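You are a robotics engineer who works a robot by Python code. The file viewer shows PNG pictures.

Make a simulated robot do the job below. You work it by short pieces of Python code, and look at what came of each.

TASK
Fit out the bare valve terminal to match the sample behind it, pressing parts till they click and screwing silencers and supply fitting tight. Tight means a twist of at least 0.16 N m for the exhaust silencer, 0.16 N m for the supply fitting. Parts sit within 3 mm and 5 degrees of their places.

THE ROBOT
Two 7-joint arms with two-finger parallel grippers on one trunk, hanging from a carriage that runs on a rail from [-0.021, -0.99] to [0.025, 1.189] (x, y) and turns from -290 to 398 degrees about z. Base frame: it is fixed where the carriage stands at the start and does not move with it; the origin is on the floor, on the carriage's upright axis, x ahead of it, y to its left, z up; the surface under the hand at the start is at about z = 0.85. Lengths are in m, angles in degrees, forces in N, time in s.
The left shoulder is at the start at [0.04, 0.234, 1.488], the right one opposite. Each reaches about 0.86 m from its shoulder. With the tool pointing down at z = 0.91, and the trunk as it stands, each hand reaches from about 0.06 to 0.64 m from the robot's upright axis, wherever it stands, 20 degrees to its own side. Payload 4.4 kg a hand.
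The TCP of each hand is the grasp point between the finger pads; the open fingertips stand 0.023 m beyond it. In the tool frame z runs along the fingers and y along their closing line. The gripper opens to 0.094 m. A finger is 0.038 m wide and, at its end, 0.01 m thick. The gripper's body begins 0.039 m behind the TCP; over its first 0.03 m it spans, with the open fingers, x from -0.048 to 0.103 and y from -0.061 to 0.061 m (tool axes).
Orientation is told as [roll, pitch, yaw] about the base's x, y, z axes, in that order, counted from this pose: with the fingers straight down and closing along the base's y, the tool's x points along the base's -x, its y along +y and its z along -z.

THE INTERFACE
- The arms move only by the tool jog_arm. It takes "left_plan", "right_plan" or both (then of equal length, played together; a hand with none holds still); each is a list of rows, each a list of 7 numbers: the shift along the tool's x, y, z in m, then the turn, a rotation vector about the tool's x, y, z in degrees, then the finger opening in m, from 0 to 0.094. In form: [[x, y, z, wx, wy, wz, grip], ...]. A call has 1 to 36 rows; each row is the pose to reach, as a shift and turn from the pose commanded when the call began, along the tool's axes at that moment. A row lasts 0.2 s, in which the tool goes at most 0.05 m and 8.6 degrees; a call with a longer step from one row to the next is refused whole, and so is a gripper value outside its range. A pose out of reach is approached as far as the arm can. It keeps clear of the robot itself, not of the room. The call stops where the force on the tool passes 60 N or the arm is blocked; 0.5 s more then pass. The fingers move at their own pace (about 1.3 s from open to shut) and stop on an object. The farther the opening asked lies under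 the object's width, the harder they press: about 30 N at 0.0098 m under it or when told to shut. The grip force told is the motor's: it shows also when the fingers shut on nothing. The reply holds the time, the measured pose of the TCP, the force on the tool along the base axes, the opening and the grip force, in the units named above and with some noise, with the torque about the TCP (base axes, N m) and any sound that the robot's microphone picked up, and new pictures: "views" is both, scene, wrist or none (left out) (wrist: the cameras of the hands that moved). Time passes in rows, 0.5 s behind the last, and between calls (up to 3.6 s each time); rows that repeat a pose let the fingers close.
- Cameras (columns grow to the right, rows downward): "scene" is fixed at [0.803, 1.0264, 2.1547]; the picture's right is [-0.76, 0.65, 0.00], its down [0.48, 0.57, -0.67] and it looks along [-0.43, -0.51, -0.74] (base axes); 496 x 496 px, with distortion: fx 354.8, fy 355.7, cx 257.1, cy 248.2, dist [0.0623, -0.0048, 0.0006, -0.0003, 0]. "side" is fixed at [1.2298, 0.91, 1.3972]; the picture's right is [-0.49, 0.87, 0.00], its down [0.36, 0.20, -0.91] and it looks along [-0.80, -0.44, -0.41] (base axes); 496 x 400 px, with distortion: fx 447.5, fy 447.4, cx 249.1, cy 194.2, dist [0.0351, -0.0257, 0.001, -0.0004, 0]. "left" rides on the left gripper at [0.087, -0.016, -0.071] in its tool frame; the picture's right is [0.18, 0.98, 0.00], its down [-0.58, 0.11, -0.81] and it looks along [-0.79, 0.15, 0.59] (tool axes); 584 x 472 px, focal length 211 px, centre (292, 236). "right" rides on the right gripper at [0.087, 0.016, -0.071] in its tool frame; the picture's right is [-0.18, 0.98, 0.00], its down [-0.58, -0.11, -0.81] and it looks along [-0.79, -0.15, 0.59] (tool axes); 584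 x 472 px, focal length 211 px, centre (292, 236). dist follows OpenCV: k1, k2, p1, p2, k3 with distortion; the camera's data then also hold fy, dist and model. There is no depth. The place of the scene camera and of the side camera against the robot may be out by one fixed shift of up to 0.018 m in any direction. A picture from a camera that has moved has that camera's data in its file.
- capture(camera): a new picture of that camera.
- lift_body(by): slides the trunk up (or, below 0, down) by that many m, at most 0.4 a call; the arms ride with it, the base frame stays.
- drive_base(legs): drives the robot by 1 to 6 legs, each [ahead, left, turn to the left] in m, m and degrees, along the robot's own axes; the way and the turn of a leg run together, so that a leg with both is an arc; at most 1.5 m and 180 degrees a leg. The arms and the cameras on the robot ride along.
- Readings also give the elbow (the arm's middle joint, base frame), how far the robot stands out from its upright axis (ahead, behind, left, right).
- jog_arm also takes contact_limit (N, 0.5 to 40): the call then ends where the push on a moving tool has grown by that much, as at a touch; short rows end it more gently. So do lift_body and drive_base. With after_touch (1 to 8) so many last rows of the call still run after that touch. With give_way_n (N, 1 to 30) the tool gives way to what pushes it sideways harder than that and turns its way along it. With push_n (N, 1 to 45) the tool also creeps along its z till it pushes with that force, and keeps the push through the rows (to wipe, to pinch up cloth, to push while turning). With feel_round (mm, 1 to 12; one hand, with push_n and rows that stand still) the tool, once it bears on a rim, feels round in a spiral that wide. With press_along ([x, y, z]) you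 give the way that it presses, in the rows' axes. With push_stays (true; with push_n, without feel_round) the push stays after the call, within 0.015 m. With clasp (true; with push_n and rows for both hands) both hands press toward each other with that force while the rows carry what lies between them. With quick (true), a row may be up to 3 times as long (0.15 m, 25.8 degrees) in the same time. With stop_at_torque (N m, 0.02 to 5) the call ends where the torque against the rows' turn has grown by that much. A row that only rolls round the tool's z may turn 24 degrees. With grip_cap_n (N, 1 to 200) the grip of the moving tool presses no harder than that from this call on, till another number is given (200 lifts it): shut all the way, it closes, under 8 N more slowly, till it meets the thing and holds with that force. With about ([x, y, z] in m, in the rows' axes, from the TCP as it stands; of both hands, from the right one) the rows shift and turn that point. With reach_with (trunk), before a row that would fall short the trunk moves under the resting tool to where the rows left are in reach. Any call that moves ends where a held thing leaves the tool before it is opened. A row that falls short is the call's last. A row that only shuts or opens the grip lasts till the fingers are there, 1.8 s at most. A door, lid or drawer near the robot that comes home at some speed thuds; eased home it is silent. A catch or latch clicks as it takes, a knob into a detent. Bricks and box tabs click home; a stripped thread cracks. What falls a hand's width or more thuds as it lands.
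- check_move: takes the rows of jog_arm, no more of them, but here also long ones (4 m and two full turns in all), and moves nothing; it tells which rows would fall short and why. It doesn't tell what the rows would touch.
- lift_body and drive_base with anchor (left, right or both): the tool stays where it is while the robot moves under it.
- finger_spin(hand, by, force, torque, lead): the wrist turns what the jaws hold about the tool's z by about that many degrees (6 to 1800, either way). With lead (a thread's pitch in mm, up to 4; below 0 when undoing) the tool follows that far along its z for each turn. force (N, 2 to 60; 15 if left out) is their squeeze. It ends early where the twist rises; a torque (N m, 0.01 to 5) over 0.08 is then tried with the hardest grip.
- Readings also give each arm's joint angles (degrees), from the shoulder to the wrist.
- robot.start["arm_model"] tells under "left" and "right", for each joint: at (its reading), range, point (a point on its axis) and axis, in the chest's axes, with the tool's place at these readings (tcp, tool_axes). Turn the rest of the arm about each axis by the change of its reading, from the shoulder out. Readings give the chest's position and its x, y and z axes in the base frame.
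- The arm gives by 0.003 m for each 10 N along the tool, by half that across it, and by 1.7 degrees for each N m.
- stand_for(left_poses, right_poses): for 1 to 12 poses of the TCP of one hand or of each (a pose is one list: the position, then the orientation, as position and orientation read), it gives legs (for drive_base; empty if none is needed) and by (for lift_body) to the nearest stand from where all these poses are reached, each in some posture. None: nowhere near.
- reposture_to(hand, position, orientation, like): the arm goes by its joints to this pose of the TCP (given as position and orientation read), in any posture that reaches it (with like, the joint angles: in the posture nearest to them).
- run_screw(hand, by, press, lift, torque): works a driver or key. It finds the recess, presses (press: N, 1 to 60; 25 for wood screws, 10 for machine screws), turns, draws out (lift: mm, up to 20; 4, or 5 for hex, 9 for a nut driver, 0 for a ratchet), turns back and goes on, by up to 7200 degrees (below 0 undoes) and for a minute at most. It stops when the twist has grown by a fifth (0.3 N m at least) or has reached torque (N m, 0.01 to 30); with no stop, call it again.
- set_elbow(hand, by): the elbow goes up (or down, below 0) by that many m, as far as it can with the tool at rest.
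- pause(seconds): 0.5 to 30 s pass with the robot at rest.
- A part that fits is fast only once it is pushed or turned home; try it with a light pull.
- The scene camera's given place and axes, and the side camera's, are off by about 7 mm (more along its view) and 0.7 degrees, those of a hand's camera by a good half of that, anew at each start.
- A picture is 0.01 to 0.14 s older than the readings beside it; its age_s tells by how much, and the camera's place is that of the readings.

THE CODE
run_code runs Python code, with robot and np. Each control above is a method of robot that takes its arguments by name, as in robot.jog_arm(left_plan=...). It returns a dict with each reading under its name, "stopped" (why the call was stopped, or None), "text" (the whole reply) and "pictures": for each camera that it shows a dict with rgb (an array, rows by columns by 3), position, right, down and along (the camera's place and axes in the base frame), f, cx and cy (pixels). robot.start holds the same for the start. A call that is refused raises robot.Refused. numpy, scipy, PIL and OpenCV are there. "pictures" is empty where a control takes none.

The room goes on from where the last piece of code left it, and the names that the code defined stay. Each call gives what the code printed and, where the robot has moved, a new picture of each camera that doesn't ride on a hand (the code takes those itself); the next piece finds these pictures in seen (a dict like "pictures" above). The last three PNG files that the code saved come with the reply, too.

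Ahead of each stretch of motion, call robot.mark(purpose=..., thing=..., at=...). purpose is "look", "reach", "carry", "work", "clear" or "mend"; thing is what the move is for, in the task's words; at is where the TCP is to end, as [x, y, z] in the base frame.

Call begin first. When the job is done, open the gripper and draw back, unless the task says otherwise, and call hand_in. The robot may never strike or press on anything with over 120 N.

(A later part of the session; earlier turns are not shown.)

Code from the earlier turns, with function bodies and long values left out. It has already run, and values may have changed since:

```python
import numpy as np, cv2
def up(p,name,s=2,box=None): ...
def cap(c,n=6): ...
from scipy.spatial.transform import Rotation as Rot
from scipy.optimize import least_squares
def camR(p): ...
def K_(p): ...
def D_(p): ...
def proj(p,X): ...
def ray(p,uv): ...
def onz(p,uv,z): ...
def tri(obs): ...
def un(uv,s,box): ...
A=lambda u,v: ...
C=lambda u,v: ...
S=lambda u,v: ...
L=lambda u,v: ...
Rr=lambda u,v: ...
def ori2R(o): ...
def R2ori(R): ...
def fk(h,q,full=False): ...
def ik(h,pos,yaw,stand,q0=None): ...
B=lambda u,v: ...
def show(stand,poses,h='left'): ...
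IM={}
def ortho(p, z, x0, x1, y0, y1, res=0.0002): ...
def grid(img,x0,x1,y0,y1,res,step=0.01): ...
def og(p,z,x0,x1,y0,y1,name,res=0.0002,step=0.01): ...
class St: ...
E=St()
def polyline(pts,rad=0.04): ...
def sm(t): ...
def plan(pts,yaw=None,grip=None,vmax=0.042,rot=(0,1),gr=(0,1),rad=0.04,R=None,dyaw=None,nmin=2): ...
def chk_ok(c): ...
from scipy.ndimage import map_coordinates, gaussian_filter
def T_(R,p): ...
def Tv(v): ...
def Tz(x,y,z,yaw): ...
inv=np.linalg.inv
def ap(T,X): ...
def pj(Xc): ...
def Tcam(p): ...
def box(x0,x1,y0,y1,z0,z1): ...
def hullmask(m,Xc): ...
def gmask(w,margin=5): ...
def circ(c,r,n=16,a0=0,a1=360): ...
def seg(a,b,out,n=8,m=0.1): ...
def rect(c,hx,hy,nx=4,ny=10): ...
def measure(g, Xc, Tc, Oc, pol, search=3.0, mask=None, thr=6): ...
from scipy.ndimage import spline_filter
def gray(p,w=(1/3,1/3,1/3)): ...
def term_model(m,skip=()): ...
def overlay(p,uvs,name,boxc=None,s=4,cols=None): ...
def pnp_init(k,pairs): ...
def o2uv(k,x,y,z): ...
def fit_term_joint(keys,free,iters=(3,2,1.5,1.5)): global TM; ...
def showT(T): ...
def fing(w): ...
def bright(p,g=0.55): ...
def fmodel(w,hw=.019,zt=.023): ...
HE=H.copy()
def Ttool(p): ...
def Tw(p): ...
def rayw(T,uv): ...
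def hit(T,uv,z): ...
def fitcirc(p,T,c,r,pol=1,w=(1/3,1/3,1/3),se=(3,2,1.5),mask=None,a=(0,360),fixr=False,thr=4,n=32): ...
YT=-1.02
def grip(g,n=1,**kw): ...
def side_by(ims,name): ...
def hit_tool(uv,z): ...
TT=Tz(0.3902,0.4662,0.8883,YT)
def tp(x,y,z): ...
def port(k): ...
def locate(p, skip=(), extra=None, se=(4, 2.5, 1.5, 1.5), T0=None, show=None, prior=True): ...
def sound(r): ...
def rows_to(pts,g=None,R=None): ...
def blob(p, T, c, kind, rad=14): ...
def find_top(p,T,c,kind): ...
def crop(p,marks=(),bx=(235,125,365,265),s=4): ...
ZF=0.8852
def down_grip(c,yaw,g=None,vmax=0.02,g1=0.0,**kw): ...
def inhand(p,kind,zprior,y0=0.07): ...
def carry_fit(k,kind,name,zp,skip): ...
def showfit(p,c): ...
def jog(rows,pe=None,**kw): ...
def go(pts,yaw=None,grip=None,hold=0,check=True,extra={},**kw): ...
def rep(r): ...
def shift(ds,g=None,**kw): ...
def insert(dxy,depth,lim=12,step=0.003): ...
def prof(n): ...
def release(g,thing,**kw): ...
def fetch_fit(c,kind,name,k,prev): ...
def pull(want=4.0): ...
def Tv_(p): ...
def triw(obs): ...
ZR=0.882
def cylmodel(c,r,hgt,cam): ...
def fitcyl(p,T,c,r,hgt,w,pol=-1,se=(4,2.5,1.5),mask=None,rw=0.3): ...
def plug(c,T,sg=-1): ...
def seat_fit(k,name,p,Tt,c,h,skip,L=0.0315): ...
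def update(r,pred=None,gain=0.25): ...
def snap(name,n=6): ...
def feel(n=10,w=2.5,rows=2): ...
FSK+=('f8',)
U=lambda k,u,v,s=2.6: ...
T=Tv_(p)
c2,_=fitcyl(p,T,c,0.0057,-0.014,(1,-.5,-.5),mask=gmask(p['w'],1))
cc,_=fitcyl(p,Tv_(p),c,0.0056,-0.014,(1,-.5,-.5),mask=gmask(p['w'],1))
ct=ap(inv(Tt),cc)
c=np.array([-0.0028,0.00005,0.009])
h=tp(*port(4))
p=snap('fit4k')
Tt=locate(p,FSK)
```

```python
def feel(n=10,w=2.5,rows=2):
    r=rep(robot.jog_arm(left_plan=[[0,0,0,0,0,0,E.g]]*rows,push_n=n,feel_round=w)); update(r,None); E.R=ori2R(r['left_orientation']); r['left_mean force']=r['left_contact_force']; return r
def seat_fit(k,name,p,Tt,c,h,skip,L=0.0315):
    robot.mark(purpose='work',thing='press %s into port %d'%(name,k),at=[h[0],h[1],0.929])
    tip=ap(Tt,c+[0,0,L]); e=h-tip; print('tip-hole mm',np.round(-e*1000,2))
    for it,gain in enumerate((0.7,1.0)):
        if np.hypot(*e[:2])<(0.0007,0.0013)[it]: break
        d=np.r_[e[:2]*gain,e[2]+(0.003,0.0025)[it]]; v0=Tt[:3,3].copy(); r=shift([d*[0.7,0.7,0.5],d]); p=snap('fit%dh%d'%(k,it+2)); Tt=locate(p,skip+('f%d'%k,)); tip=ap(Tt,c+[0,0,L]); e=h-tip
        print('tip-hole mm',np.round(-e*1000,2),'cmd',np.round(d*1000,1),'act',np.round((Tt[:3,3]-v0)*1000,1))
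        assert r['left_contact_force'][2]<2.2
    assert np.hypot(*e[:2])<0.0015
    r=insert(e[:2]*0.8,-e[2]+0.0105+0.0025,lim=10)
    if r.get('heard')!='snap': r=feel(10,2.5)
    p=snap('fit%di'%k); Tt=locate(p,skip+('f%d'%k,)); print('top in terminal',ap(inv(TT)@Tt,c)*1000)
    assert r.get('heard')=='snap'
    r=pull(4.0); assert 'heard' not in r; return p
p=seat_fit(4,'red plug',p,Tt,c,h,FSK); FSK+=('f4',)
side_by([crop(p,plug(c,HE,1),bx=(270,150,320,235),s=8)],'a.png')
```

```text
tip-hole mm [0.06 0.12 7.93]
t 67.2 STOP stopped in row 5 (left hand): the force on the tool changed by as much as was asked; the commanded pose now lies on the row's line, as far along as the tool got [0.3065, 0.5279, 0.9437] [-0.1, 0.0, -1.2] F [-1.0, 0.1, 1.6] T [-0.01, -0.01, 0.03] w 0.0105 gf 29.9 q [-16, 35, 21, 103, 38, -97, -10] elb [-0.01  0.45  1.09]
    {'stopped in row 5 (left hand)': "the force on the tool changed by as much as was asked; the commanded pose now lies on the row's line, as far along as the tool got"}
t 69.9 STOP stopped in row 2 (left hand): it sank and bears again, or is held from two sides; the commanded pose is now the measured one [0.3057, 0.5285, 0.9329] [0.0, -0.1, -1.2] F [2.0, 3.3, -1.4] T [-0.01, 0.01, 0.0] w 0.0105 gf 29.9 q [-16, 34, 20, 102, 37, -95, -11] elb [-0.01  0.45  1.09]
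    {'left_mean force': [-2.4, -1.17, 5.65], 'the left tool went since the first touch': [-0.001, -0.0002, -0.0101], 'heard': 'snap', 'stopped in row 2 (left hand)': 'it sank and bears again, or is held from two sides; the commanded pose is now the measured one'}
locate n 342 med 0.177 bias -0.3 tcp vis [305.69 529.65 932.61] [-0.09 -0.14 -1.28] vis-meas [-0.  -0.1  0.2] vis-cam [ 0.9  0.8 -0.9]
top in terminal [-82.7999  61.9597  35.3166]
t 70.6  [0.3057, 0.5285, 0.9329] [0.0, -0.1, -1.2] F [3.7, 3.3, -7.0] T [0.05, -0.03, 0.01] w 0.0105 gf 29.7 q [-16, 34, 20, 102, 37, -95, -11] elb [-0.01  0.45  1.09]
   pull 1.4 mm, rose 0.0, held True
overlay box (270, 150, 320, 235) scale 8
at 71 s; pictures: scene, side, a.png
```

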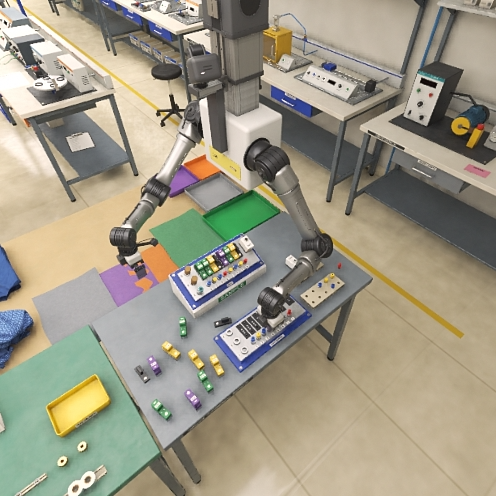

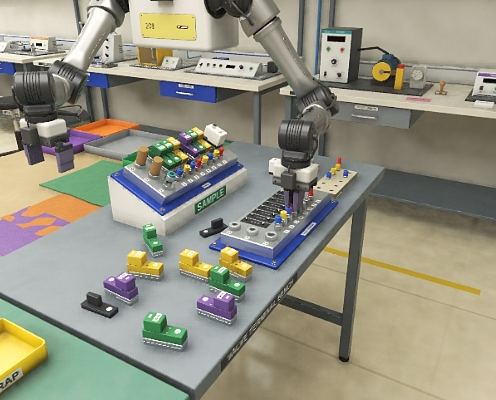

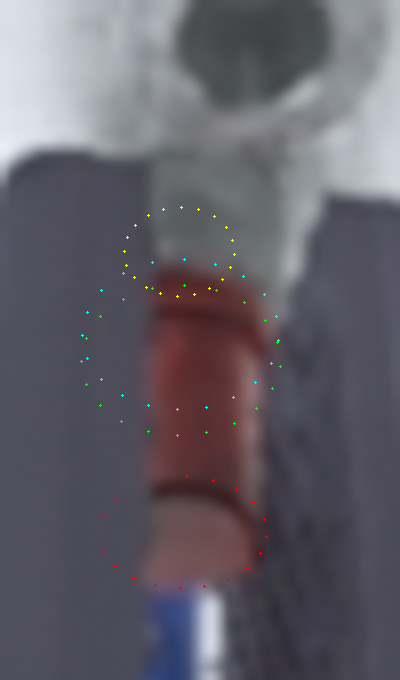

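```python
def carry_fit(k,kind,name,zp,skip):
    h=tp(*port(k)); robot.mark(purpose='carry',thing='%s to port %d'%(name,k),at=[h[0],h[1],0.928])
    c=inhand(snap('ih%d'%k),kind,zp)
    go([[E.p[0],E.p[1],0.972],[h[0]+c[0],h[1],0.972],[h[0]+c[0],h[1],0.9405+c[2]]],YT,rad=0.025,hold=1); p=snap('fit%dh'%k)
    Tt=locate(p,skip); c=inhand(p,kind,zp); tip=ap(Tt,c+[0,0,0.0315]); print('tip-hole mm',np.round((tip-h)*1000,2),'cmd',E.p)
    return p,Tt,c,h,tip
def showfit(p,c): return crop(p,[pj(ap(inv(HE),circ(c,.0072,24)[0])),pj(ap(inv(HE),circ(c+[0,0,.0315],.0046,24,-90,90)[0]))])
zp,im=fetch_fit(np.array([-0.0520,0.5058,ZF]),'Y','yellow fitting',5,'red plug in port 4')
p,Tt,c,h,tip=carry_fit(5,'Y','yellow fitting',zp,FSK); im2=showfit(p,c)
p=seat_fit(5,'yellow fitting',p,Tt,c,h,FSK); FSK+=('f5',)
side_by([im,im2,showfit(p,c)],'a.png')
```

```text
t 72.0  [0.3054, 0.5283, 0.9328] [-0.1, 0.0, -1.2] F [-0.2, 0.0, 0.3] T [-0.05, 0.01, 0.02] w 0.0255 gf 0.1 q [-16, 34, 20, 102, 37, -95, -11] elb [-0.01  0.45  1.09]
    {'left_mean force': [0.66, 0.74, -0.38]}
t 74.8  [-0.0546, 0.5034, 0.9207] [-0.1, 0.0, -1.2] F [0.0, 0.4, -1.2] T [0.0, -0.01, -0.01] w 0.0255 gf 0.1 q [-51, -3, 58, 118, 40, -84, -52] elb [-0.24  0.24  1.14]
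   rows 13 meas-target mm [-2.6 -2.4 -1.3]
top [-52.9  506.98 885.2 ] r 1.62 32 0.04
overlay box (235, 125, 365, 265) scale 4
t 76.6  [-0.0523, 0.5047, 0.8922] [-0.1, 0.0, -1.2] F [-0.4, -0.4, -0.3] T [0.05, 0.03, -0.02] w 0.0146 gf 30.0 q [-49, -3, 56, 113, 38, -81, -53] elb [-0.23  0.24  1.13]
   meas-target mm [ 0.6 -2.3  0.2]
top [0.39 0.16 6.86] r 1.73 32 0.03
in hand [0.7  0.1  6.58] z prior 6.86 z from y 6.46
t 80.0  [0.2841, 0.5304, 0.9475] [-0.1, 0.0, -1.2] F [-0.4, 0.0, -0.5] T [-0.01, -0.02, 0.02] w 0.0145 gf 30.4 q [-19, 33, 25, 106, 37, -98, -13] elb [-0.03  0.44  1.09]
   rows 15 meas-target mm [0.1 0.3 0.4]
locate n 369 med 0.16 bias -0.35 tcp vis [284.67 531.66 947.64] [-0.22 -0.11 -1.31] vis-meas [ 0.6 -0.   0.6] vis-cam [0.3 1.2 0.5]
top [0.38 0.11 6.86] r 1.77 32 0.02
in hand [0.52 0.08 6.73] z prior 6.86 z from y 6.67
tip-hole mm [0.9  1.55 8.84] cmd [0.284  0.5305 0.9471]
overlay box (235, 125, 365, 265) scale 4
tip-hole mm [0.9  1.55 8.84]
t 80.7  [0.2845, 0.5279, 0.9412] [-0.1, 0.0, -1.2] F [-0.5, -0.3, -0.2] T [0.02, 0.01, -0.02] w 0.0145 gf 30.4 q [-19, 32, 24, 105, 37, -98, -13] elb [-0.03  0.45  1.09]
locate n 362 med 0.168 bias -0.35 tcp vis [284.48 529.7  941.07] [-0.14 -0.02 -1.31] vis-meas [-0.   0.5  0.4] vis-cam [ 2.   0.5 -0.4]
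tip-hole mm [ 0.64 -0.36  2.28] cmd [-0.6 -1.1 -5.8] act [-0.2 -2.  -6.6]
t 82.3  [0.2829, 0.5287, 0.9289] [-0.1, 0.0, -1.2] F [-0.1, -1.0, 1.0] T [0.01, -0.01, -0.04] w 0.0145 gf 29.9 q [-18, 32, 24, 103, 36, -96, -13] elb [-0.03  0.44  1.08]
    {'heard': 'snap'}
locate n 326 med 0.181 bias -0.32 tcp vis [284.2  530.05 927.61] [-0.19 -0.07 -1.29] vis-meas [ 1.3  0.  -0.8] vis-cam [-0.   0.7  0.3]
top in terminal [-107.6334   62.0152   32.5843]
t 82.9  [0.2829, 0.5287, 0.9289] [-0.1, 0.0, -1.2] F [0.3, 0.5, -3.2] T [0.01, -0.01, -0.02] w 0.0145 gf 30.1 q [-18, 32, 24, 103, 36, -96, -13] elb [-0.03  0.44  1.08]
   pull 1.7 mm, rose 0.0, held True
overlay box (235, 125, 365, 265) scale 4
at 83 s; pictures: scene, side, a.png
```

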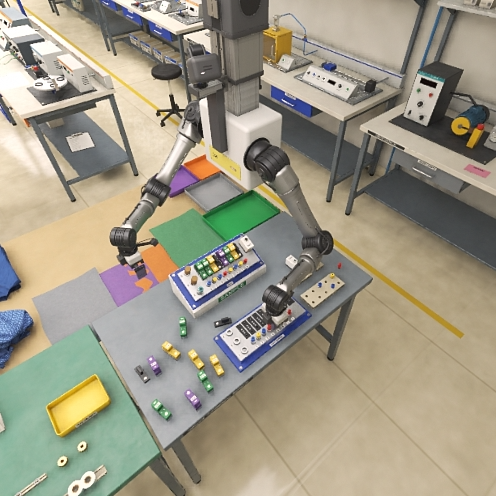

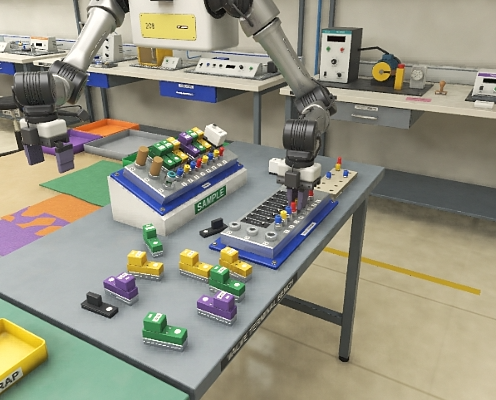

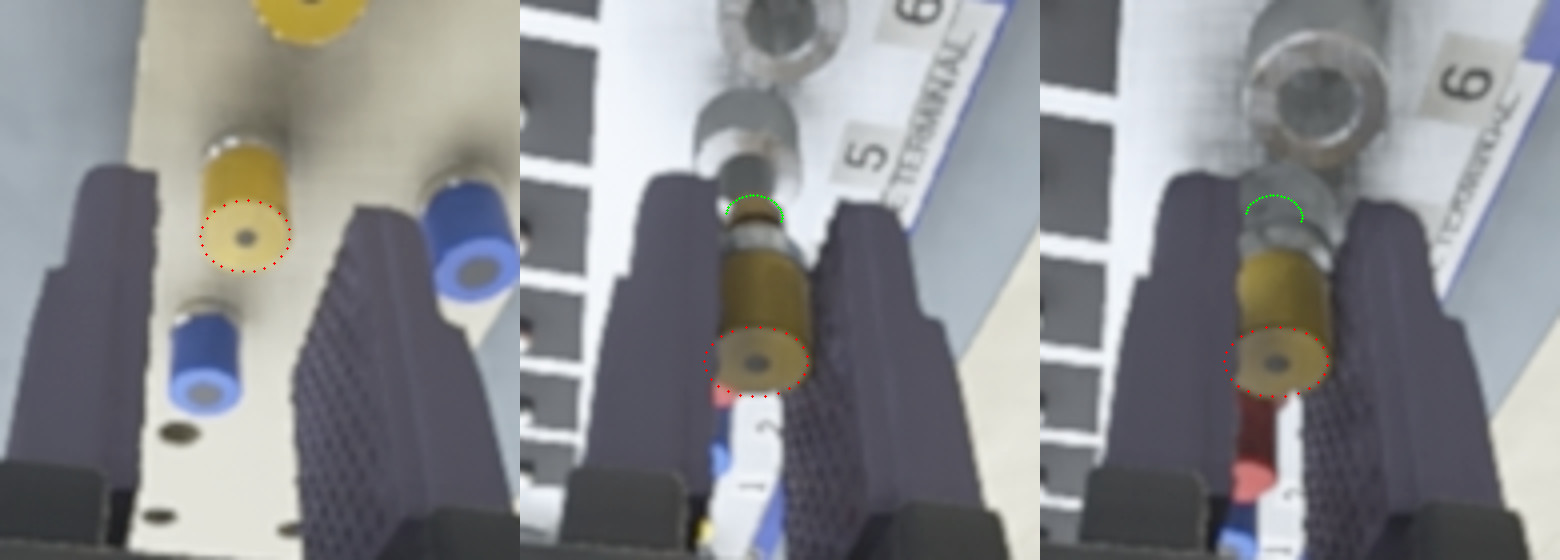

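```python
zp,im=fetch_fit(np.array([-0.0128,0.5060,ZF]),'B','blue fitting',6,'yellow fitting in port 5')
p,Tt,c,h,tip=carry_fit(6,'B','blue fitting',zp,FSK); im2=showfit(p,c)
p=seat_fit(6,'blue fitting',p,Tt,c,h,FSK); FSK+=('f6',)
side_by([im,im2,showfit(p,c)],'a.png')
```

```text
t 83.9  [0.2836, 0.5284, 0.9287] [-0.1, 0.0, -1.2] F [-1.1, 0.1, -0.2] T [-0.01, -0.02, 0.03] w 0.0255 gf 0.1 q [-18, 32, 24, 104, 36, -96, -13] elb [-0.03  0.44  1.08]
    {'left_mean force': [0.25, 0.32, -0.97]}
t 86.8  [-0.0129, 0.5047, 0.9204] [-0.1, 0.0, -1.2] F [0.9, -0.7, 0.3] T [0.0, -0.01, 0.0] w 0.0255 gf 0.0 q [-51, 3, 52, 119, 39, -84, -43] elb [-0.24  0.27  1.14]
   rows 12 meas-target mm [-0.1 -1.3 -1.6]
top [-12.81 506.   885.2 ] r 3.67 32 0.05
overlay box (235, 125, 365, 265) scale 4
t 88.5  [-0.0126, 0.5059, 0.8927] [-0.1, -0.1, -1.2] F [0.2, 0.4, -0.1] T [-0.04, -0.02, 0.02] w 0.0146 gf 29.4 q [-50, 2, 50, 115, 38, -80, -44] elb [-0.23  0.27  1.13]
   meas-target mm [ 0.2 -0.1  0.7]
top [0.73 0.07 7.18] r 3.72 32 0.07
in hand [0.72 0.07 7.19] z prior 7.18 z from y 7.19
t 91.3  [0.2576, 0.5298, 0.9486] [-0.1, 0.0, -1.2] F [-0.3, 0.1, -0.3] T [0.0, 0.03, 0.0] w 0.0145 gf 30.1 q [-22, 30, 29, 109, 36, -99, -15] elb [-0.05  0.43  1.08]
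   rows 13 meas-target mm [ 0.6 -0.7  0.9]
locate n 375 med 0.149 bias -0.32 tcp vis [257.53 532.55 948.23] [-0.26 -0.15 -1.25] vis-meas [-0.1  1.5  0.1] vis-cam [-0.3  0.1  0.1]
top [0.83 0.01 7.18] r 3.79 32 0.07
in hand [0.63 0.05 7.36] z prior 7.18 z from y 7.44
tip-hole mm [0.67 1.9  8.8 ] cmd [0.2572 0.5307 0.9478]
overlay box (235, 125, 365, 265) scale 4
tip-hole mm [0.67 1.9  8.8 ]
t 91.9  [0.2562, 0.5282, 0.9429] [-0.1, -0.1, -1.2] F [0.0, 0.0, -1.0] T [-0.01, -0.01, 0.03] w 0.0145 gf 30.4 q [-22, 29, 29, 108, 36, -98, -15] elb [-0.05  0.43  1.08]
locate n 350 med 0.182 bias -0.32 tcp vis [256.95 530.46 943.29] [-0.22 -0.2  -1.28] vis-meas [0.7 1.  0.9] vis-cam [ 1.   0.6 -0.5]
tip-hole mm [ 0.13 -0.17  3.86] cmd [-0.5 -1.3 -5.8] act [-0.6 -2.1 -4.9]
t 93.4  [0.2564, 0.5296, 0.929] [0.2, -0.1, -1.3] F [-5.0, -0.4, 8.0] T [0.06, 0.06, -0.06] w 0.0145 gf 29.9 q [-22, 29, 28, 106, 35, -96, -16] elb [-0.05  0.43  1.08]
    {'heard': 'snap'}
locate n 309 med 0.169 bias -0.3 tcp vis [257.05 530.65 928.23] [-0.02 -0.1  -1.33] vis-meas [ 0.7 -0.3 -0.3] vis-cam [ 0.5 -0.3 -0. ]
top in terminal [-134.895    62.1216   32.5706]
t 94.1  [0.2564, 0.5296, 0.929] [0.2, 0.0, -1.3] F [-2.0, 2.4, -2.6] T [0.13, 0.04, -0.06] w 0.0145 gf 30.5 q [-22, 29, 27, 106, 35, -96, -16] elb [-0.05  0.43  1.08]
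   pull 4.1 mm, rose 0.0, held True
overlay box (235, 125, 365, 265) scale 4
at 94 s; pictures: scene, side, a.png
```

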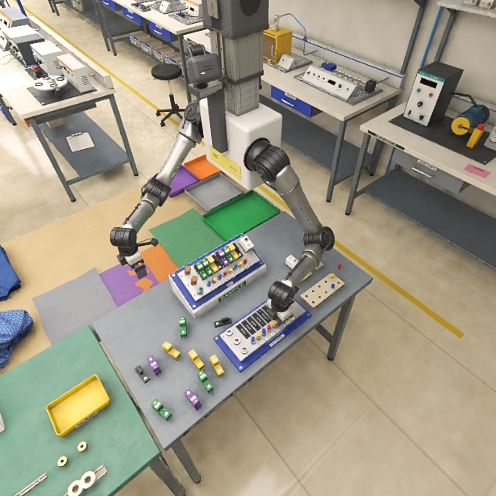

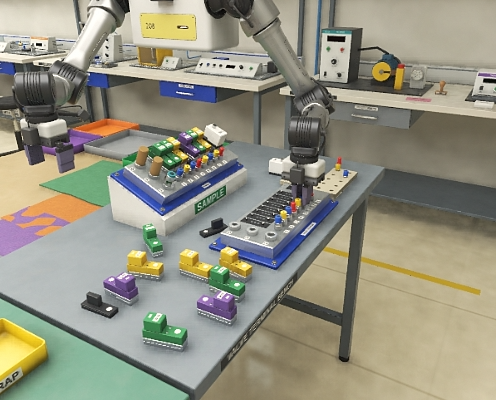

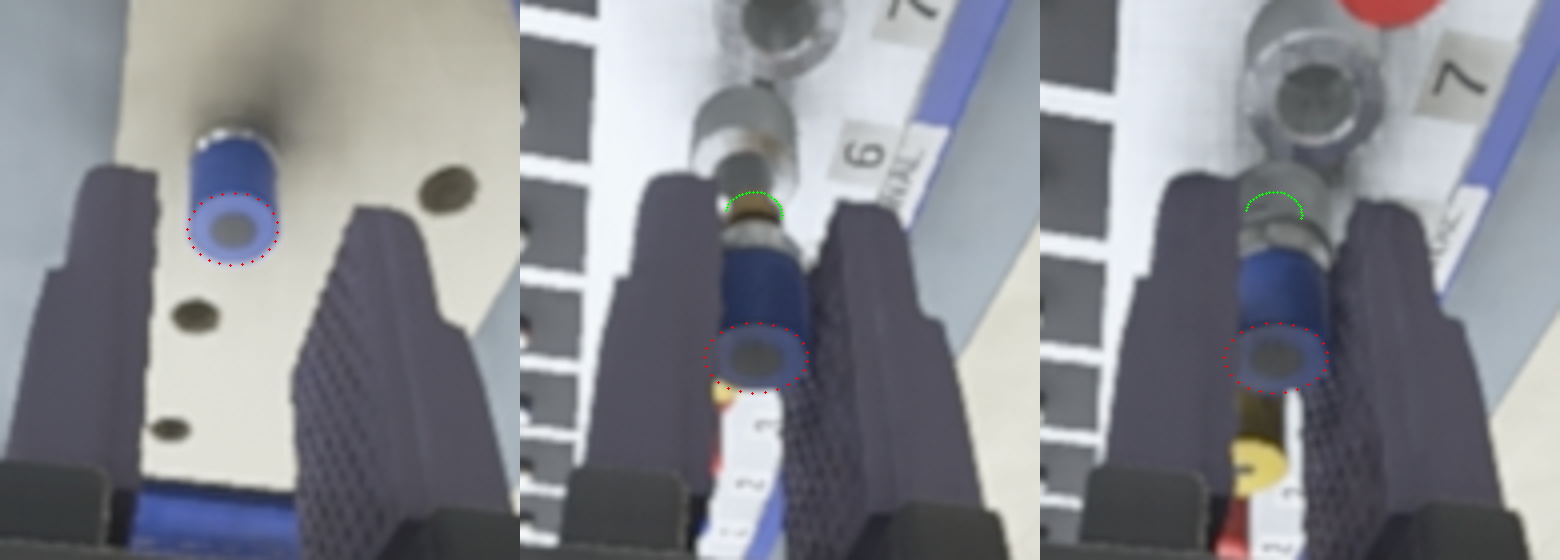

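```python
zp,im=fetch_fit(np.array([-0.0928,0.5075,ZF]),'Y','yellow fitting',7,'blue fitting in port 6')
E.p[1]+=0.0008
p,Tt,c,h,tip=carry_fit(7,'Y','yellow fitting',zp,FSK); im2=showfit(p,c)
p=seat_fit(7,'yellow fitting',p,Tt,c,h,FSK); FSK+=('f7',)
side_by([im,im2,showfit(p,c)],'a.png')
up(IM['pk7'],'b.png',2)
```

```text
t 95.8  [0.2565, 0.5295, 0.9289] [0.2, 0.0, -1.3] F [0.0, 0.1, 0.7] T [0.01, -0.01, 0.02] w 0.0265 gf 0.1 q [-22, 29, 27, 106, 35, -96, -16] elb [-0.06  0.43  1.08]
    {'left_mean force': [-0.63, 0.7, -0.24]}
t 98.8  [-0.0931, 0.5062, 0.9238] [0.1, -0.1, -0.8] F [1.1, 0.9, 0.1] T [0.04, 0.03, 0.01] w 0.0265 gf 0.0 q [-50, -7, 64, 115, 42, -85, -60] elb [-0.24  0.22  1.14]
   rows 13 meas-target mm [-0.3 -1.3  1.8]
top [-93.24 507.24 885.2 ] r 1.63 32 0.03
overlay box (235, 125, 365, 265) scale 4
t 100.5  [-0.0922, 0.5059, 0.8915] [0.1, -0.1, -0.8] F [0.4, 0.2, 0.1] T [0.01, 0.0, 0.06] w 0.0145 gf 30.4 q [-49, -6, 62, 111, 40, -81, -62] elb [-0.23  0.22  1.13]
   meas-target mm [ 1.  -1.3 -0.5]
top [-0.34  0.08  6.43] r 1.76 32 0.06
in hand [-0.32  0.07  6.41] z prior 6.43 z from y 6.4
t 103.4  [0.2301, 0.5311, 0.9479] [0.1, -0.1, -0.8] F [0.6, 0.7, -0.8] T [0.06, 0.02, 0.01] w 0.0144 gf 30.0 q [-25, 27, 33, 111, 35, -99, -18] elb [-0.07  0.42  1.08]
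   rows 14 meas-target mm [1.1 0.1 1. ]
locate n 319 med 0.153 bias -0.32 tcp vis [230.31 530.95 946.62] [-0.28 -0.13 -0.99] vis-meas [ 0.2 -1.5 -0.8] vis-cam [ 0.9  0.3 -0.4]
top [-0.37  0.09  6.43] r 1.8 32 0.07
in hand [-0.3   0.08  6.36] z prior 6.43 z from y 6.34
tip-hole mm [ 1.37 -0.19  8.2 ] cmd [0.2293 0.5314 0.947 ]
overlay box (235, 125, 365, 265) scale 4
tip-hole mm [ 1.37 -0.19  8.2 ]
t 104.1  [0.2284, 0.5285, 0.9439] [0.1, -0.2, -0.8] F [0.1, -1.0, -0.3] T [0.02, 0.0, -0.04] w 0.0144 gf 30.4 q [-26, 26, 32, 111, 35, -99, -18] elb [-0.08  0.42  1.08]
locate n 305 med 0.164 bias -0.32 tcp vis [228.92 529.42 942.77] [-0.28 -0.22 -0.96] vis-meas [ 0.5 -0.4 -0.6] vis-cam [-0.2 -0.8 -0.4]
tip-hole mm [ 0.03 -1.72  4.34] cmd [-1.   0.1 -5.2] act [-1.4 -1.5 -3.9]
t 104.7  [0.2281, 0.529, 0.941] [0.0, -0.1, -0.8] F [0.6, -0.3, -0.1] T [0.01, -0.03, 0.01] w 0.0144 gf 30.6 q [-26, 26, 32, 111, 35, -98, -18] elb [-0.08  0.42  1.08]
locate n 297 med 0.164 bias -0.33 tcp vis [228.2  531.11 940.42] [-0.28 -0.13 -0.98] vis-meas [ 0.1  0.8 -0.1] vis-cam [ 1.1  0.3 -0.1]
tip-hole mm [-0.75 -0.03  1.99] cmd [-0.   1.7 -1.8] act [-0.7  1.7 -2.3]
t 106.1  [0.2288, 0.5304, 0.9279] [-0.1, -0.1, -1.0] F [0.3, -2.9, 5.3] T [-0.09, 0.03, -0.01] w 0.0145 gf 30.0 q [-25, 26, 32, 109, 34, -96, -19] elb [-0.08  0.41  1.08]
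    {'heard': 'snap'}
locate n 261 med 0.157 bias -0.25 tcp vis [229.09 531.14 927.17] [-0.36 -0.29 -1.03] vis-meas [ 0.3 -0.6 -0.2] vis-cam [1.8 0.3 0.4]
top in terminal [-161.9121   62.1014   32.5058]
t 106.8  [0.2288, 0.5304, 0.9279] [0.0, -0.1, -1.0] F [2.2, -2.1, 1.5] T [-0.08, -0.04, -0.02] w 0.0145 gf 30.0 q [-25, 26, 32, 109, 34, -96, -19] elb [-0.08  0.41  1.08]
   pull 3.2 mm, rose 0.0, held False
overlay box (235, 125, 365, 265) scale 4
at 107 s; pictures: scene, side, a.png, b.png
```

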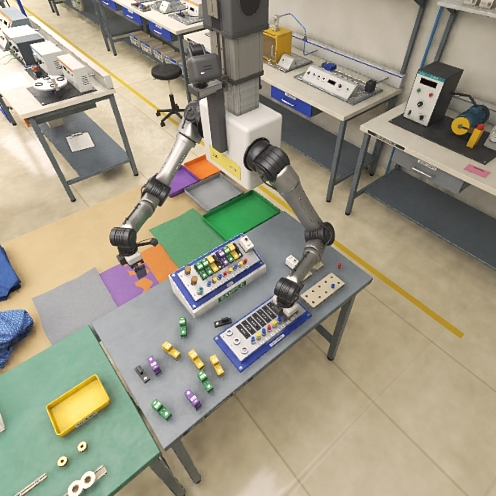

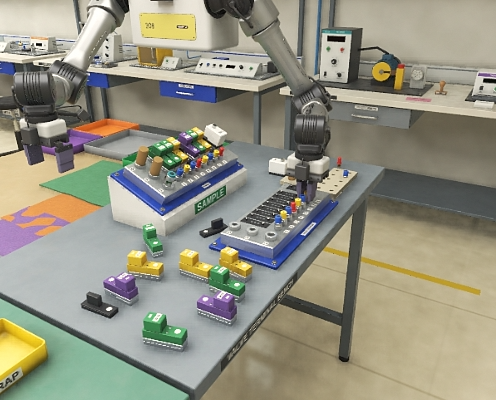

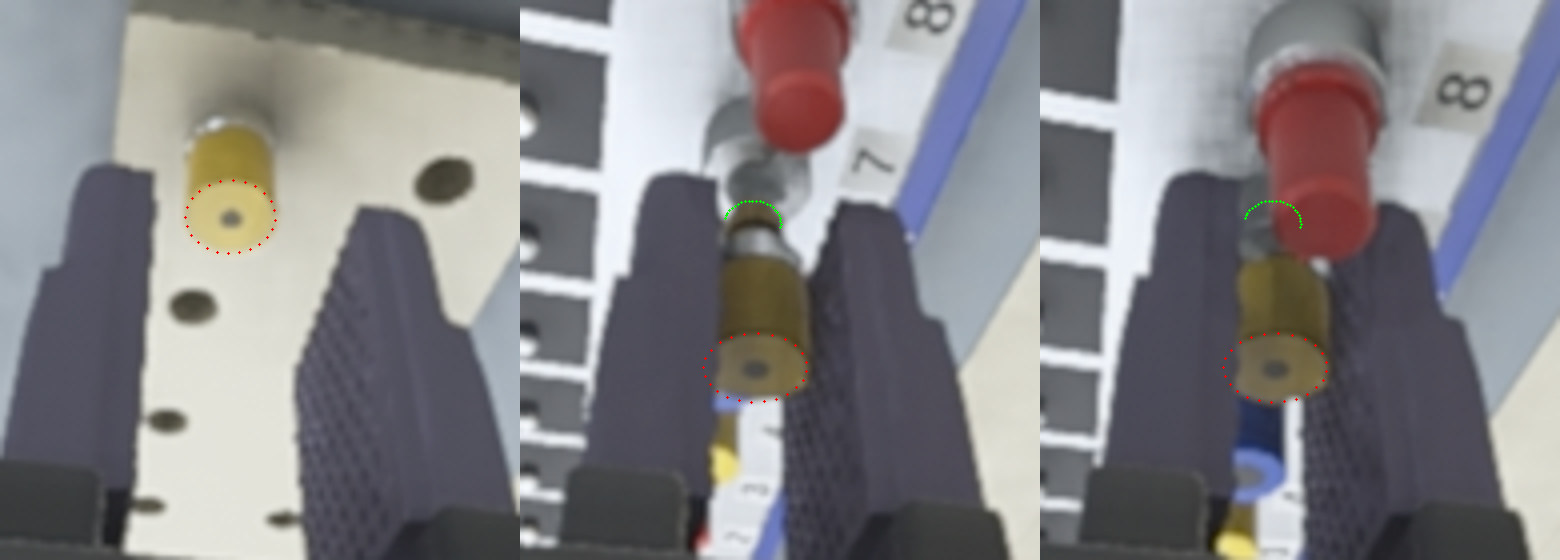

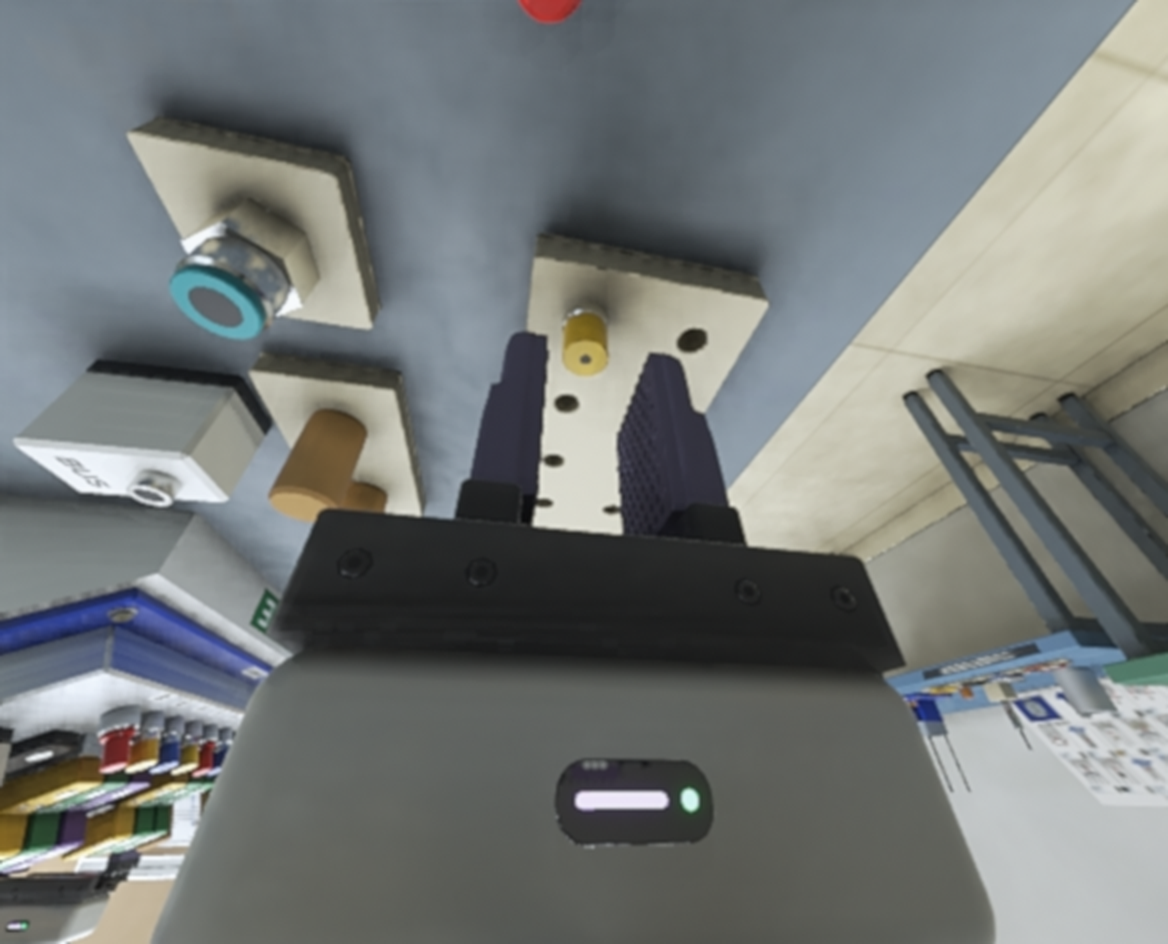

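```python
robot.mark(purpose='work',thing='light pull on yellow fitting in port 7',at=[h[0],h[1],0.928])
r=pull(4.0)
def boxof(p,T,X,m=8):
    u=pj(ap(inv(T),X)); return (int(max(0,u[:,0].min()-m)),int(max(0,u[:,1].min()-m)),int(min(584,u[:,0].max()+m)),int(min(472,u[:,1].max()+m)))
Xb=box(0.385,0.46,0.33,0.385,0.85,0.878)
ims=[]
for k in('s1','s0','pk4d','s6'):
    bx=boxof(IM[k],Tv_(IM[k]),Xb,2); ims.append(overlay(bright(IM[k],0.5),[np.zeros((0,2))],None,bx,int(min(12,700/(bx[3]-bx[1])))))
side_by(ims[:2],'a.png'); side_by(ims[2:],'b.png')
```

```text
t 107.5  [0.2288, 0.5304, 0.9279] [-0.1, -0.1, -0.9] F [2.0, -1.6, -7.5] T [-0.05, -0.05, -0.03] w 0.0144 gf 30.1 q [-25, 26, 32, 109, 34, -96, -19] elb [-0.08  0.41  1.08]
   pull 1.9 mm, rose 0.0, held True
overlay box (134, 119, 206, 194) scale 9
overlay box (166, 87, 220, 155) scale 10
overlay box (249, 200, 317, 273) scale 9
overlay box (0, 69, 140, 195) scale 5
at 108 s; pictures: scene, side, a.png, b.png
```

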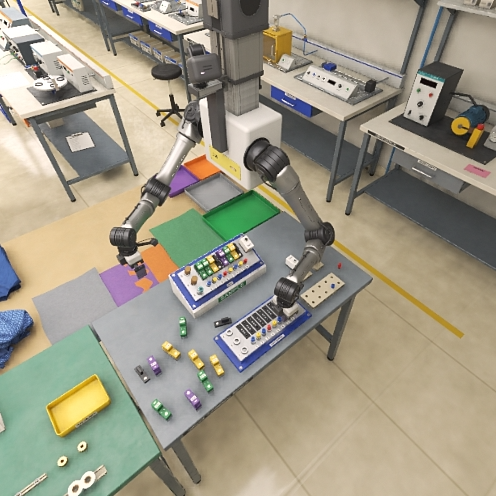

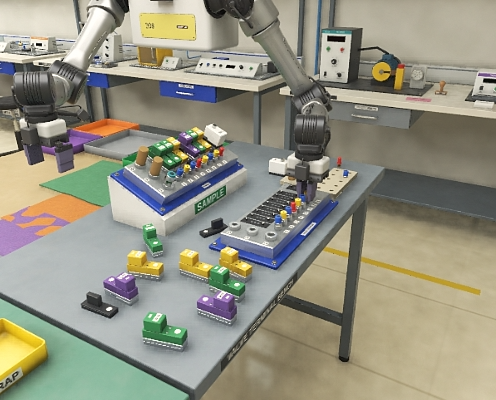

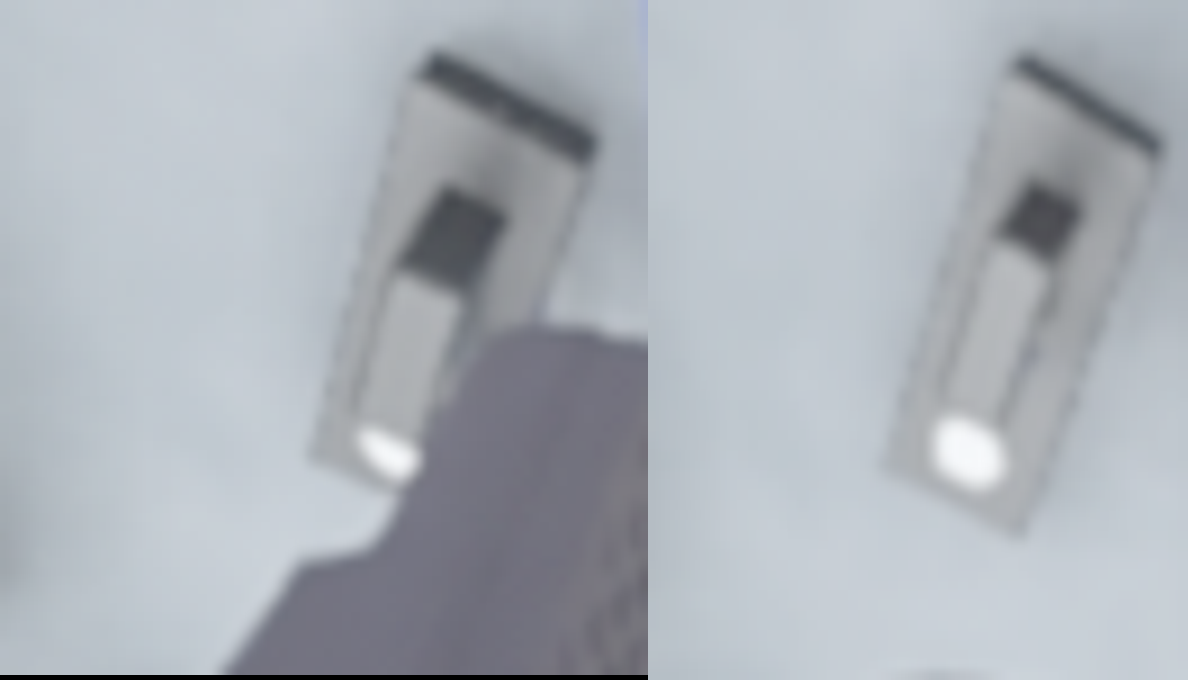

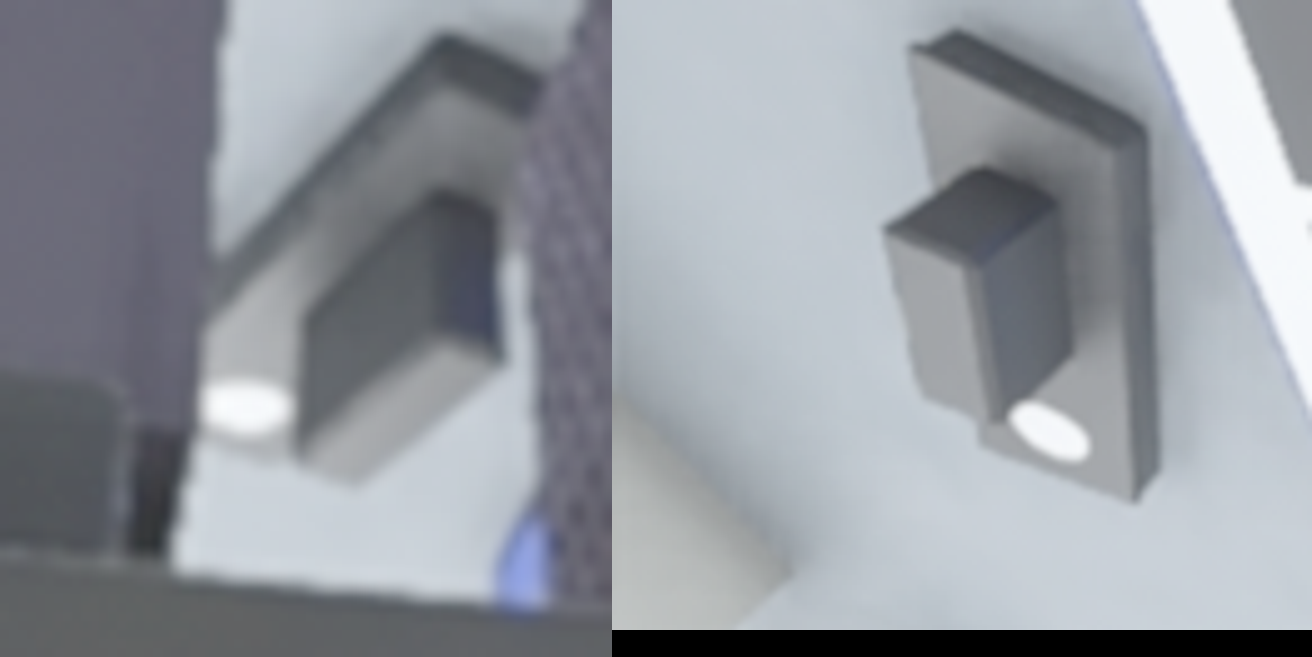

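```python
FSK=tuple('f%d'%k for k in range(1,9))
BM=dict(hx=11.5,hy=36.,t=7.,fx=4.5,f0=-20.,f1=10.,ft=25.,dy=24.)
def bpt(m,n):
    if n=='dot': return np.array([0,m['dy'],m['t']])/1000
    sx=1 if n[2]=='l' else -1
    if n[0]=='p': return np.array([sx*m['hx'],m['hy']*(1 if n[1]=='f' else -1),m['t']*(n[3]=='t')])/1000
    return np.array([sx*m['fx'],m['f1'] if n[1]=='f' else m['f0'],m['ft'] if n[3]=='t' else m['t']])/1000
obs=[]
def addo(k,bx,s,off,d):
    for n,(u,v) in d.items(): obs.append((k,n,un((u-off,v),s,bx)))
addo('s6',(0,69),5,612,dict(prlt=(910,47),prlb=(957,31),prrt=(1117,150),prrb=(1147,127),pfrt=(1135,503),pfrb=(1161,470),pflt=(980,440),frlt=(883,229),frrt=(980,268),ffrt=(992,424),fflt=(922,397),frlb=(987,166),frrb=(1057,203),ffrb=(1072,356),dot=(1049,431)))
addo('pk4d',(249,200),9,0,dict(prlb=(450,32),prlt=(445,78),frlb=(442,190),frlt=(443,333),frrt=(505,361),fflt=(300,462),ffrt=(356,488),fflb=(303,318),dot=(247,408)))
addo('s1',(134,119),9,0,dict(prlb=(436,50),prrb=(600,138),prlt=(415,76),prrt=(586,166),pflt=(309,458),frlb=(450,185),frrb=(506,215),frlt=(397,265),frrt=(461,297)))
addo('s0',(166,87),10,648,dict(prlt=(1010,70),pflt=(884,468),pfrt=(1022,538),dot=(968,453)))
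def fit_pts(obs,fn,M,pose,free,zfix=None):
    ks=sorted({o[0] for o in obs})
    def f(v):
        m=dict(M); 
        for i,n in enumerate(free): m[n]+=v[4+i]
        Tp=Tz(pose[0]+v[0]/1000,pose[1]+v[1]/1000,pose[2]+v[2]/1000,pose[3]+v[3]); out=[]
        for k,n,uv in obs:
            j=4+len(free)+3*ks.index(k); T=(Tv_(IM[k]) if 'CT' in IM[k] else Tw(IM[k])).copy(); T[:3,3]+=v[j:j+3]/1000
            out+=list(pj(ap(inv(T)@Tp,fn(m,n)))[0]-uv)
        return np.r_[out,v[4:4+len(free)]*0.02,v[4+len(free):]*1.0,0 if zfix is None else (pose[2]*1000+v[2]-zfix)*2]
    s=least_squares(f,np.zeros(4+len(free)+3*len(ks)),loss='soft_l1',f_scale=0.6); v=s.x; m=dict(M)
    for i,n in enumerate(free): m[n]+=v[4+i]
    pose=np.array(pose)+np.r_[v[:3]/1000,v[3]]
    print('pose',pose,{k:round(float(x),1) for k,x in m.items()},'rms',np.sqrt(np.mean(s.fun[:2*len(obs)]**2)).round(2),'shifts',v[4+len(free):].round(1)); return m,pose
BM,PB1=fit_pts(obs,bpt,BM,[0.415,0.365,0.849,-118],list(BM))
```

```text
pose [   0.4162    0.3652    0.8485 -114.0123] {'hx': 10.9, 'hy': 34.8, 't': 9.3, 'fx': 4.1, 'f0': -22.7, 'f1': 5.3, 'ft': 29.8, 'dy': 24.9} rms 0.56 shifts [-0.2  0.2 -0.1 -0.  -0.4  0.   0.1  0.   0.1  0.1  0.1 -0. ]
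at 108 s; pictures: none, as the robot has not moved
```

```python
ZT=0.8485
def box_edges(b,step=0.003,m=0.0015):
    lo=np.array(b[0::2],float);hi=np.array(b[1::2],float); X=[];Tn=[];O=[]
    for ax in range(3):
        o=[a for a in range(3) if a!=ax]; n=max(1,int((hi[ax]-lo[ax]-2*m)/step)+1)
        for s0 in(0,1):
            for s1 in(0,1):
                P_=np.zeros((n,3)); P_[:,ax]=np.linspace(lo[ax]+m,hi[ax]-m,n) if n>1 else (lo[ax]+hi[ax])/2
                P_[:,o[0]]=(lo,hi)[s0][o[0]]; P_[:,o[1]]=(lo,hi)[s1][o[1]]; out=np.zeros(3); out[o[0]]=2*s0-1; out[o[1]]=2*s1-1
                X.append(P_);Tn.append(np.tile(np.eye(3)[ax],(n,1)));O.append(np.tile(out,(n,1)))
    return np.vstack(X),np.vstack(Tn),np.vstack(O)
def occl(X,cam,b,shrink=0.0002):
    lo=np.array(b[0::2])+shrink;hi=np.array(b[1::2])-shrink; d=cam-X; d=np.where(abs(d)<1e-9,1e-9,d)
    t0=(lo-X)/d;t1=(hi-X)/d; a=np.minimum(t0,t1).max(1); b_=np.maximum(t0,t1).min(1); return (a<b_)&(b_>0)&(a<1)
def finger_boxes(w,g=0.0008):
    o=[]
    for s in(-1,1):
        y=sorted((s*(w/2-0.0002),s*(w/2+.011+g))); o.append((-.019-g,.019+g,y[0],y[1],0.0,.023+g))
        y=sorted((s*(w/2-0.0002),s*(w/2+.016+g))); o.append((-.019-g,.019+g,y[0],y[1],-.04,.011))
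    return o
BODY=np.zeros((472,584),np.uint8); cv2.fillPoly(BODY,[np.array([(160,252),(436,277),(453,333),(500,472),(75,472),(133,320)])],1); BODY=cv2.dilate(BODY,np.ones((7,7),np.uint8))
def part_model(Pm):
    L_=[box_edges(b) for b in Pm['boxes']]+[circ(c,r,12) for c,r in Pm.get('circles',[])]
    X,Tn,O=[np.vstack([l[i] for l in L_]) for i in range(3)]; return X,Tn,O
def visible(Pm,X,Ttp,w,others=()):
    # Ttp: tool-from-part
    cam=ap(inv(Ttp),HE[:3,3]); v=np.ones(len(X),bool)
    for b in Pm['boxes']+Pm.get('occ',[]): v&=~occl(X,cam,b)
    Xt=ap(Ttp,X)
    for b in finger_boxes(w): v&=~occl(Xt,HE[:3,3],b,0)
    for Tto,b in others: v&=~occl(ap(inv(Tto),Xt),ap(inv(Tto),HE[:3,3]),b,-0.001)
    return v
def rgbs(p,g=0.6): 
    a=255*(p['rgb']/255.)**g; return [spline_filter(a[...,i],3) for i in range(3)]
def measure_rgb(G,Xc,Tc,search,mask,thr=5):
    u=pj(Xc); t=pj(Xc+1e-4*Tc)-u; t/=np.linalg.norm(t,axis=1)[:,None]+1e-12; n=np.c_[-t[:,1],t[:,0]]
    ok=(u[:,0]>4)&(u[:,0]<579)&(u[:,1]>4)&(u[:,1]<467)&(mask[np.clip(u[:,1].round().astype(int),0,471),np.clip(u[:,0].round().astype(int),0,583)]==0)
    s=np.arange(-search-0.75,search+0.76,0.25); d=0
    for g in G:
        pr=0
        for dt in(-1,0,1):
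            q=u[:,None]+s[None,:,None]*n[:,None]+dt*t[:,None]; pr=pr+map_coordinates(g,[q[...,1],q[...,0]],order=3,prefilter=False,mode='nearest')/3
        d=d+(pr[:,4:]-pr[:,:-4])**2
    d=np.sqrt(d/3); sd=s[2:-2]; i=np.argmax(d[:,1:-1],1)+1; r=np.arange(len(d)); a,b,c=d[r,i-1],d[r,i],d[r,i+1]
    ok&=(b>thr)&(b>=a)&(b>=c); off=sd[i]+0.25*np.clip(0.5*(a-c)/(a-2*b+c-1e-9),-1,1)
    return u+off[:,None]*n,n,ok
def fit_part(p,Pm,Ttp0,sig,se=(4,2.5,1.5,1.5),others=(),Tprior=None,thr=4):
    # sig: prior sigmas in the part frame (mm x,y,z, deg x,y,z)
    G=rgbs(p); X,Tn,O=part_model(Pm); T=Ttp0.copy(); Tprior=Ttp0 if Tprior is None else Tprior; sig=np.array(sig,float); Hi=inv(HE)
    for s_ in se:
        v=visible(Pm,X,T,p['w'],others); Tc=Hi@T; u,n,ok=measure_rgb(G,ap(Tc,X),Tn@Tc[:3,:3].T,s_,BODY,thr); ok&=v
        def dev(Tq): D=inv(Tprior)@Tq; return np.r_[D[:3,3]*1000,Rot.from_matrix(D[:3,:3]).as_rotvec(degrees=True)]
        fs=0.4 if s_<3 else 1.0
        def f(x):
            Tq=T@Tv(np.r_[x[:3]/1000,np.radians(x[3:])]); d=((pj(ap(Hi@Tq,X[ok]))-u[ok])*n[ok]).sum(1)
            return np.r_[np.sign(d)*fs*np.sqrt(np.log1p((d/fs)**2)),dev(Tq)/sig*1.0]
        s=least_squares(f,np.zeros(6)); T=T@Tv(np.r_[s.x[:3]/1000,np.radians(s.x[3:])])
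    print('part fit n',ok.sum(),'of',v.sum(),'med',np.median(abs(s.fun[:-6])).round(2),'dev',dev(T).round(2))
    p['marks']=[pj(ap(Hi@T,X[v&~ok])),pj(ap(Hi@T,X[ok]))]; return T
def showpart(p,s=8,g=0.6):
    return overlay(bright(p,g),p['marks'],None,None,s)
def pose4(T): return np.r_[T[:3,3]*1000,Rot.from_matrix(T[:3,:3]).as_euler('xyz',degrees=True)].round(2)
BL=dict(boxes=[(-.011,.011,-.035,.035,0,.0092),(-.004,.004,-.0227,.0053,.0092,.0298)],circles=[((0,.025,.0093),.005)])
Tb=Tz(*PB1); g=ap(Tb,[0,-0.002,0.0365]); print(g)
release(0.024,'yellow fitting in port 7')
robot.mark(purpose='reach',thing='blanking plate for station 8',at=list(g))
go([[E.p[0],E.p[1],0.96],[g[0],g[1],0.96],[g[0],g[1],0.918]],PB1[3]+90,rad=0.035,rot=(0.15,0.85),hold=1); p=snap('b1h')
Tt=locate(p,FSK,show='b.png')
Ttp=fit_part(p,BL,inv(Tt)@Tb,[3,3,0.3,0.2,0.2,3]); print(pose4(Tt@Ttp),E.p); showpart(p).save('a.png')
```

```text
[0.4144 0.366  0.885 ]
t 109.2  [0.2293, 0.5302, 0.9275] [-0.1, -0.1, -1.0] F [0.1, 0.3, -0.3] T [-0.01, -0.04, -0.05] w 0.0236 gf 0.1 q [-25, 26, 32, 108, 34, -96, -19] elb [-0.07  0.41  1.08]
    {'left_mean force': [-0.28, -1.07, 0.15]}
t 111.6  [0.4136, 0.3606, 0.9166] [0.1, 0.1, -24.1] F [-0.2, -0.1, 0.5] T [0.01, -0.01, 0.03] w 0.0236 gf 0.0 q [3, 24, -3, 100, 24, -100, -18] elb [0.09 0.39 1.05]
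   rows 11 meas-target mm [-0.8 -5.4 -1.4]
locate n 112 med 0.173 bias -0.26 tcp vis [413.97 364.61 915.13] [  0.51  -0.84 -23.9 ] vis-meas [ 0.4  2.7 -1. ] vis-cam [ 1.3  2.  -0.4]
overlay box (391, 0, 584, 231) scale 4
part fit n 123 of 138 med 0.35 dev [-1.52  0.76  0.14  0.03 -0.03  1.08]
[ 417.53  366.29  848.66    0.03   -0.03 -112.93] [0.4142 0.365  0.9175]
overlay box (263, 89, 339, 216) scale 8
at 112 s; pictures: scene, side, b.png, a.png
```

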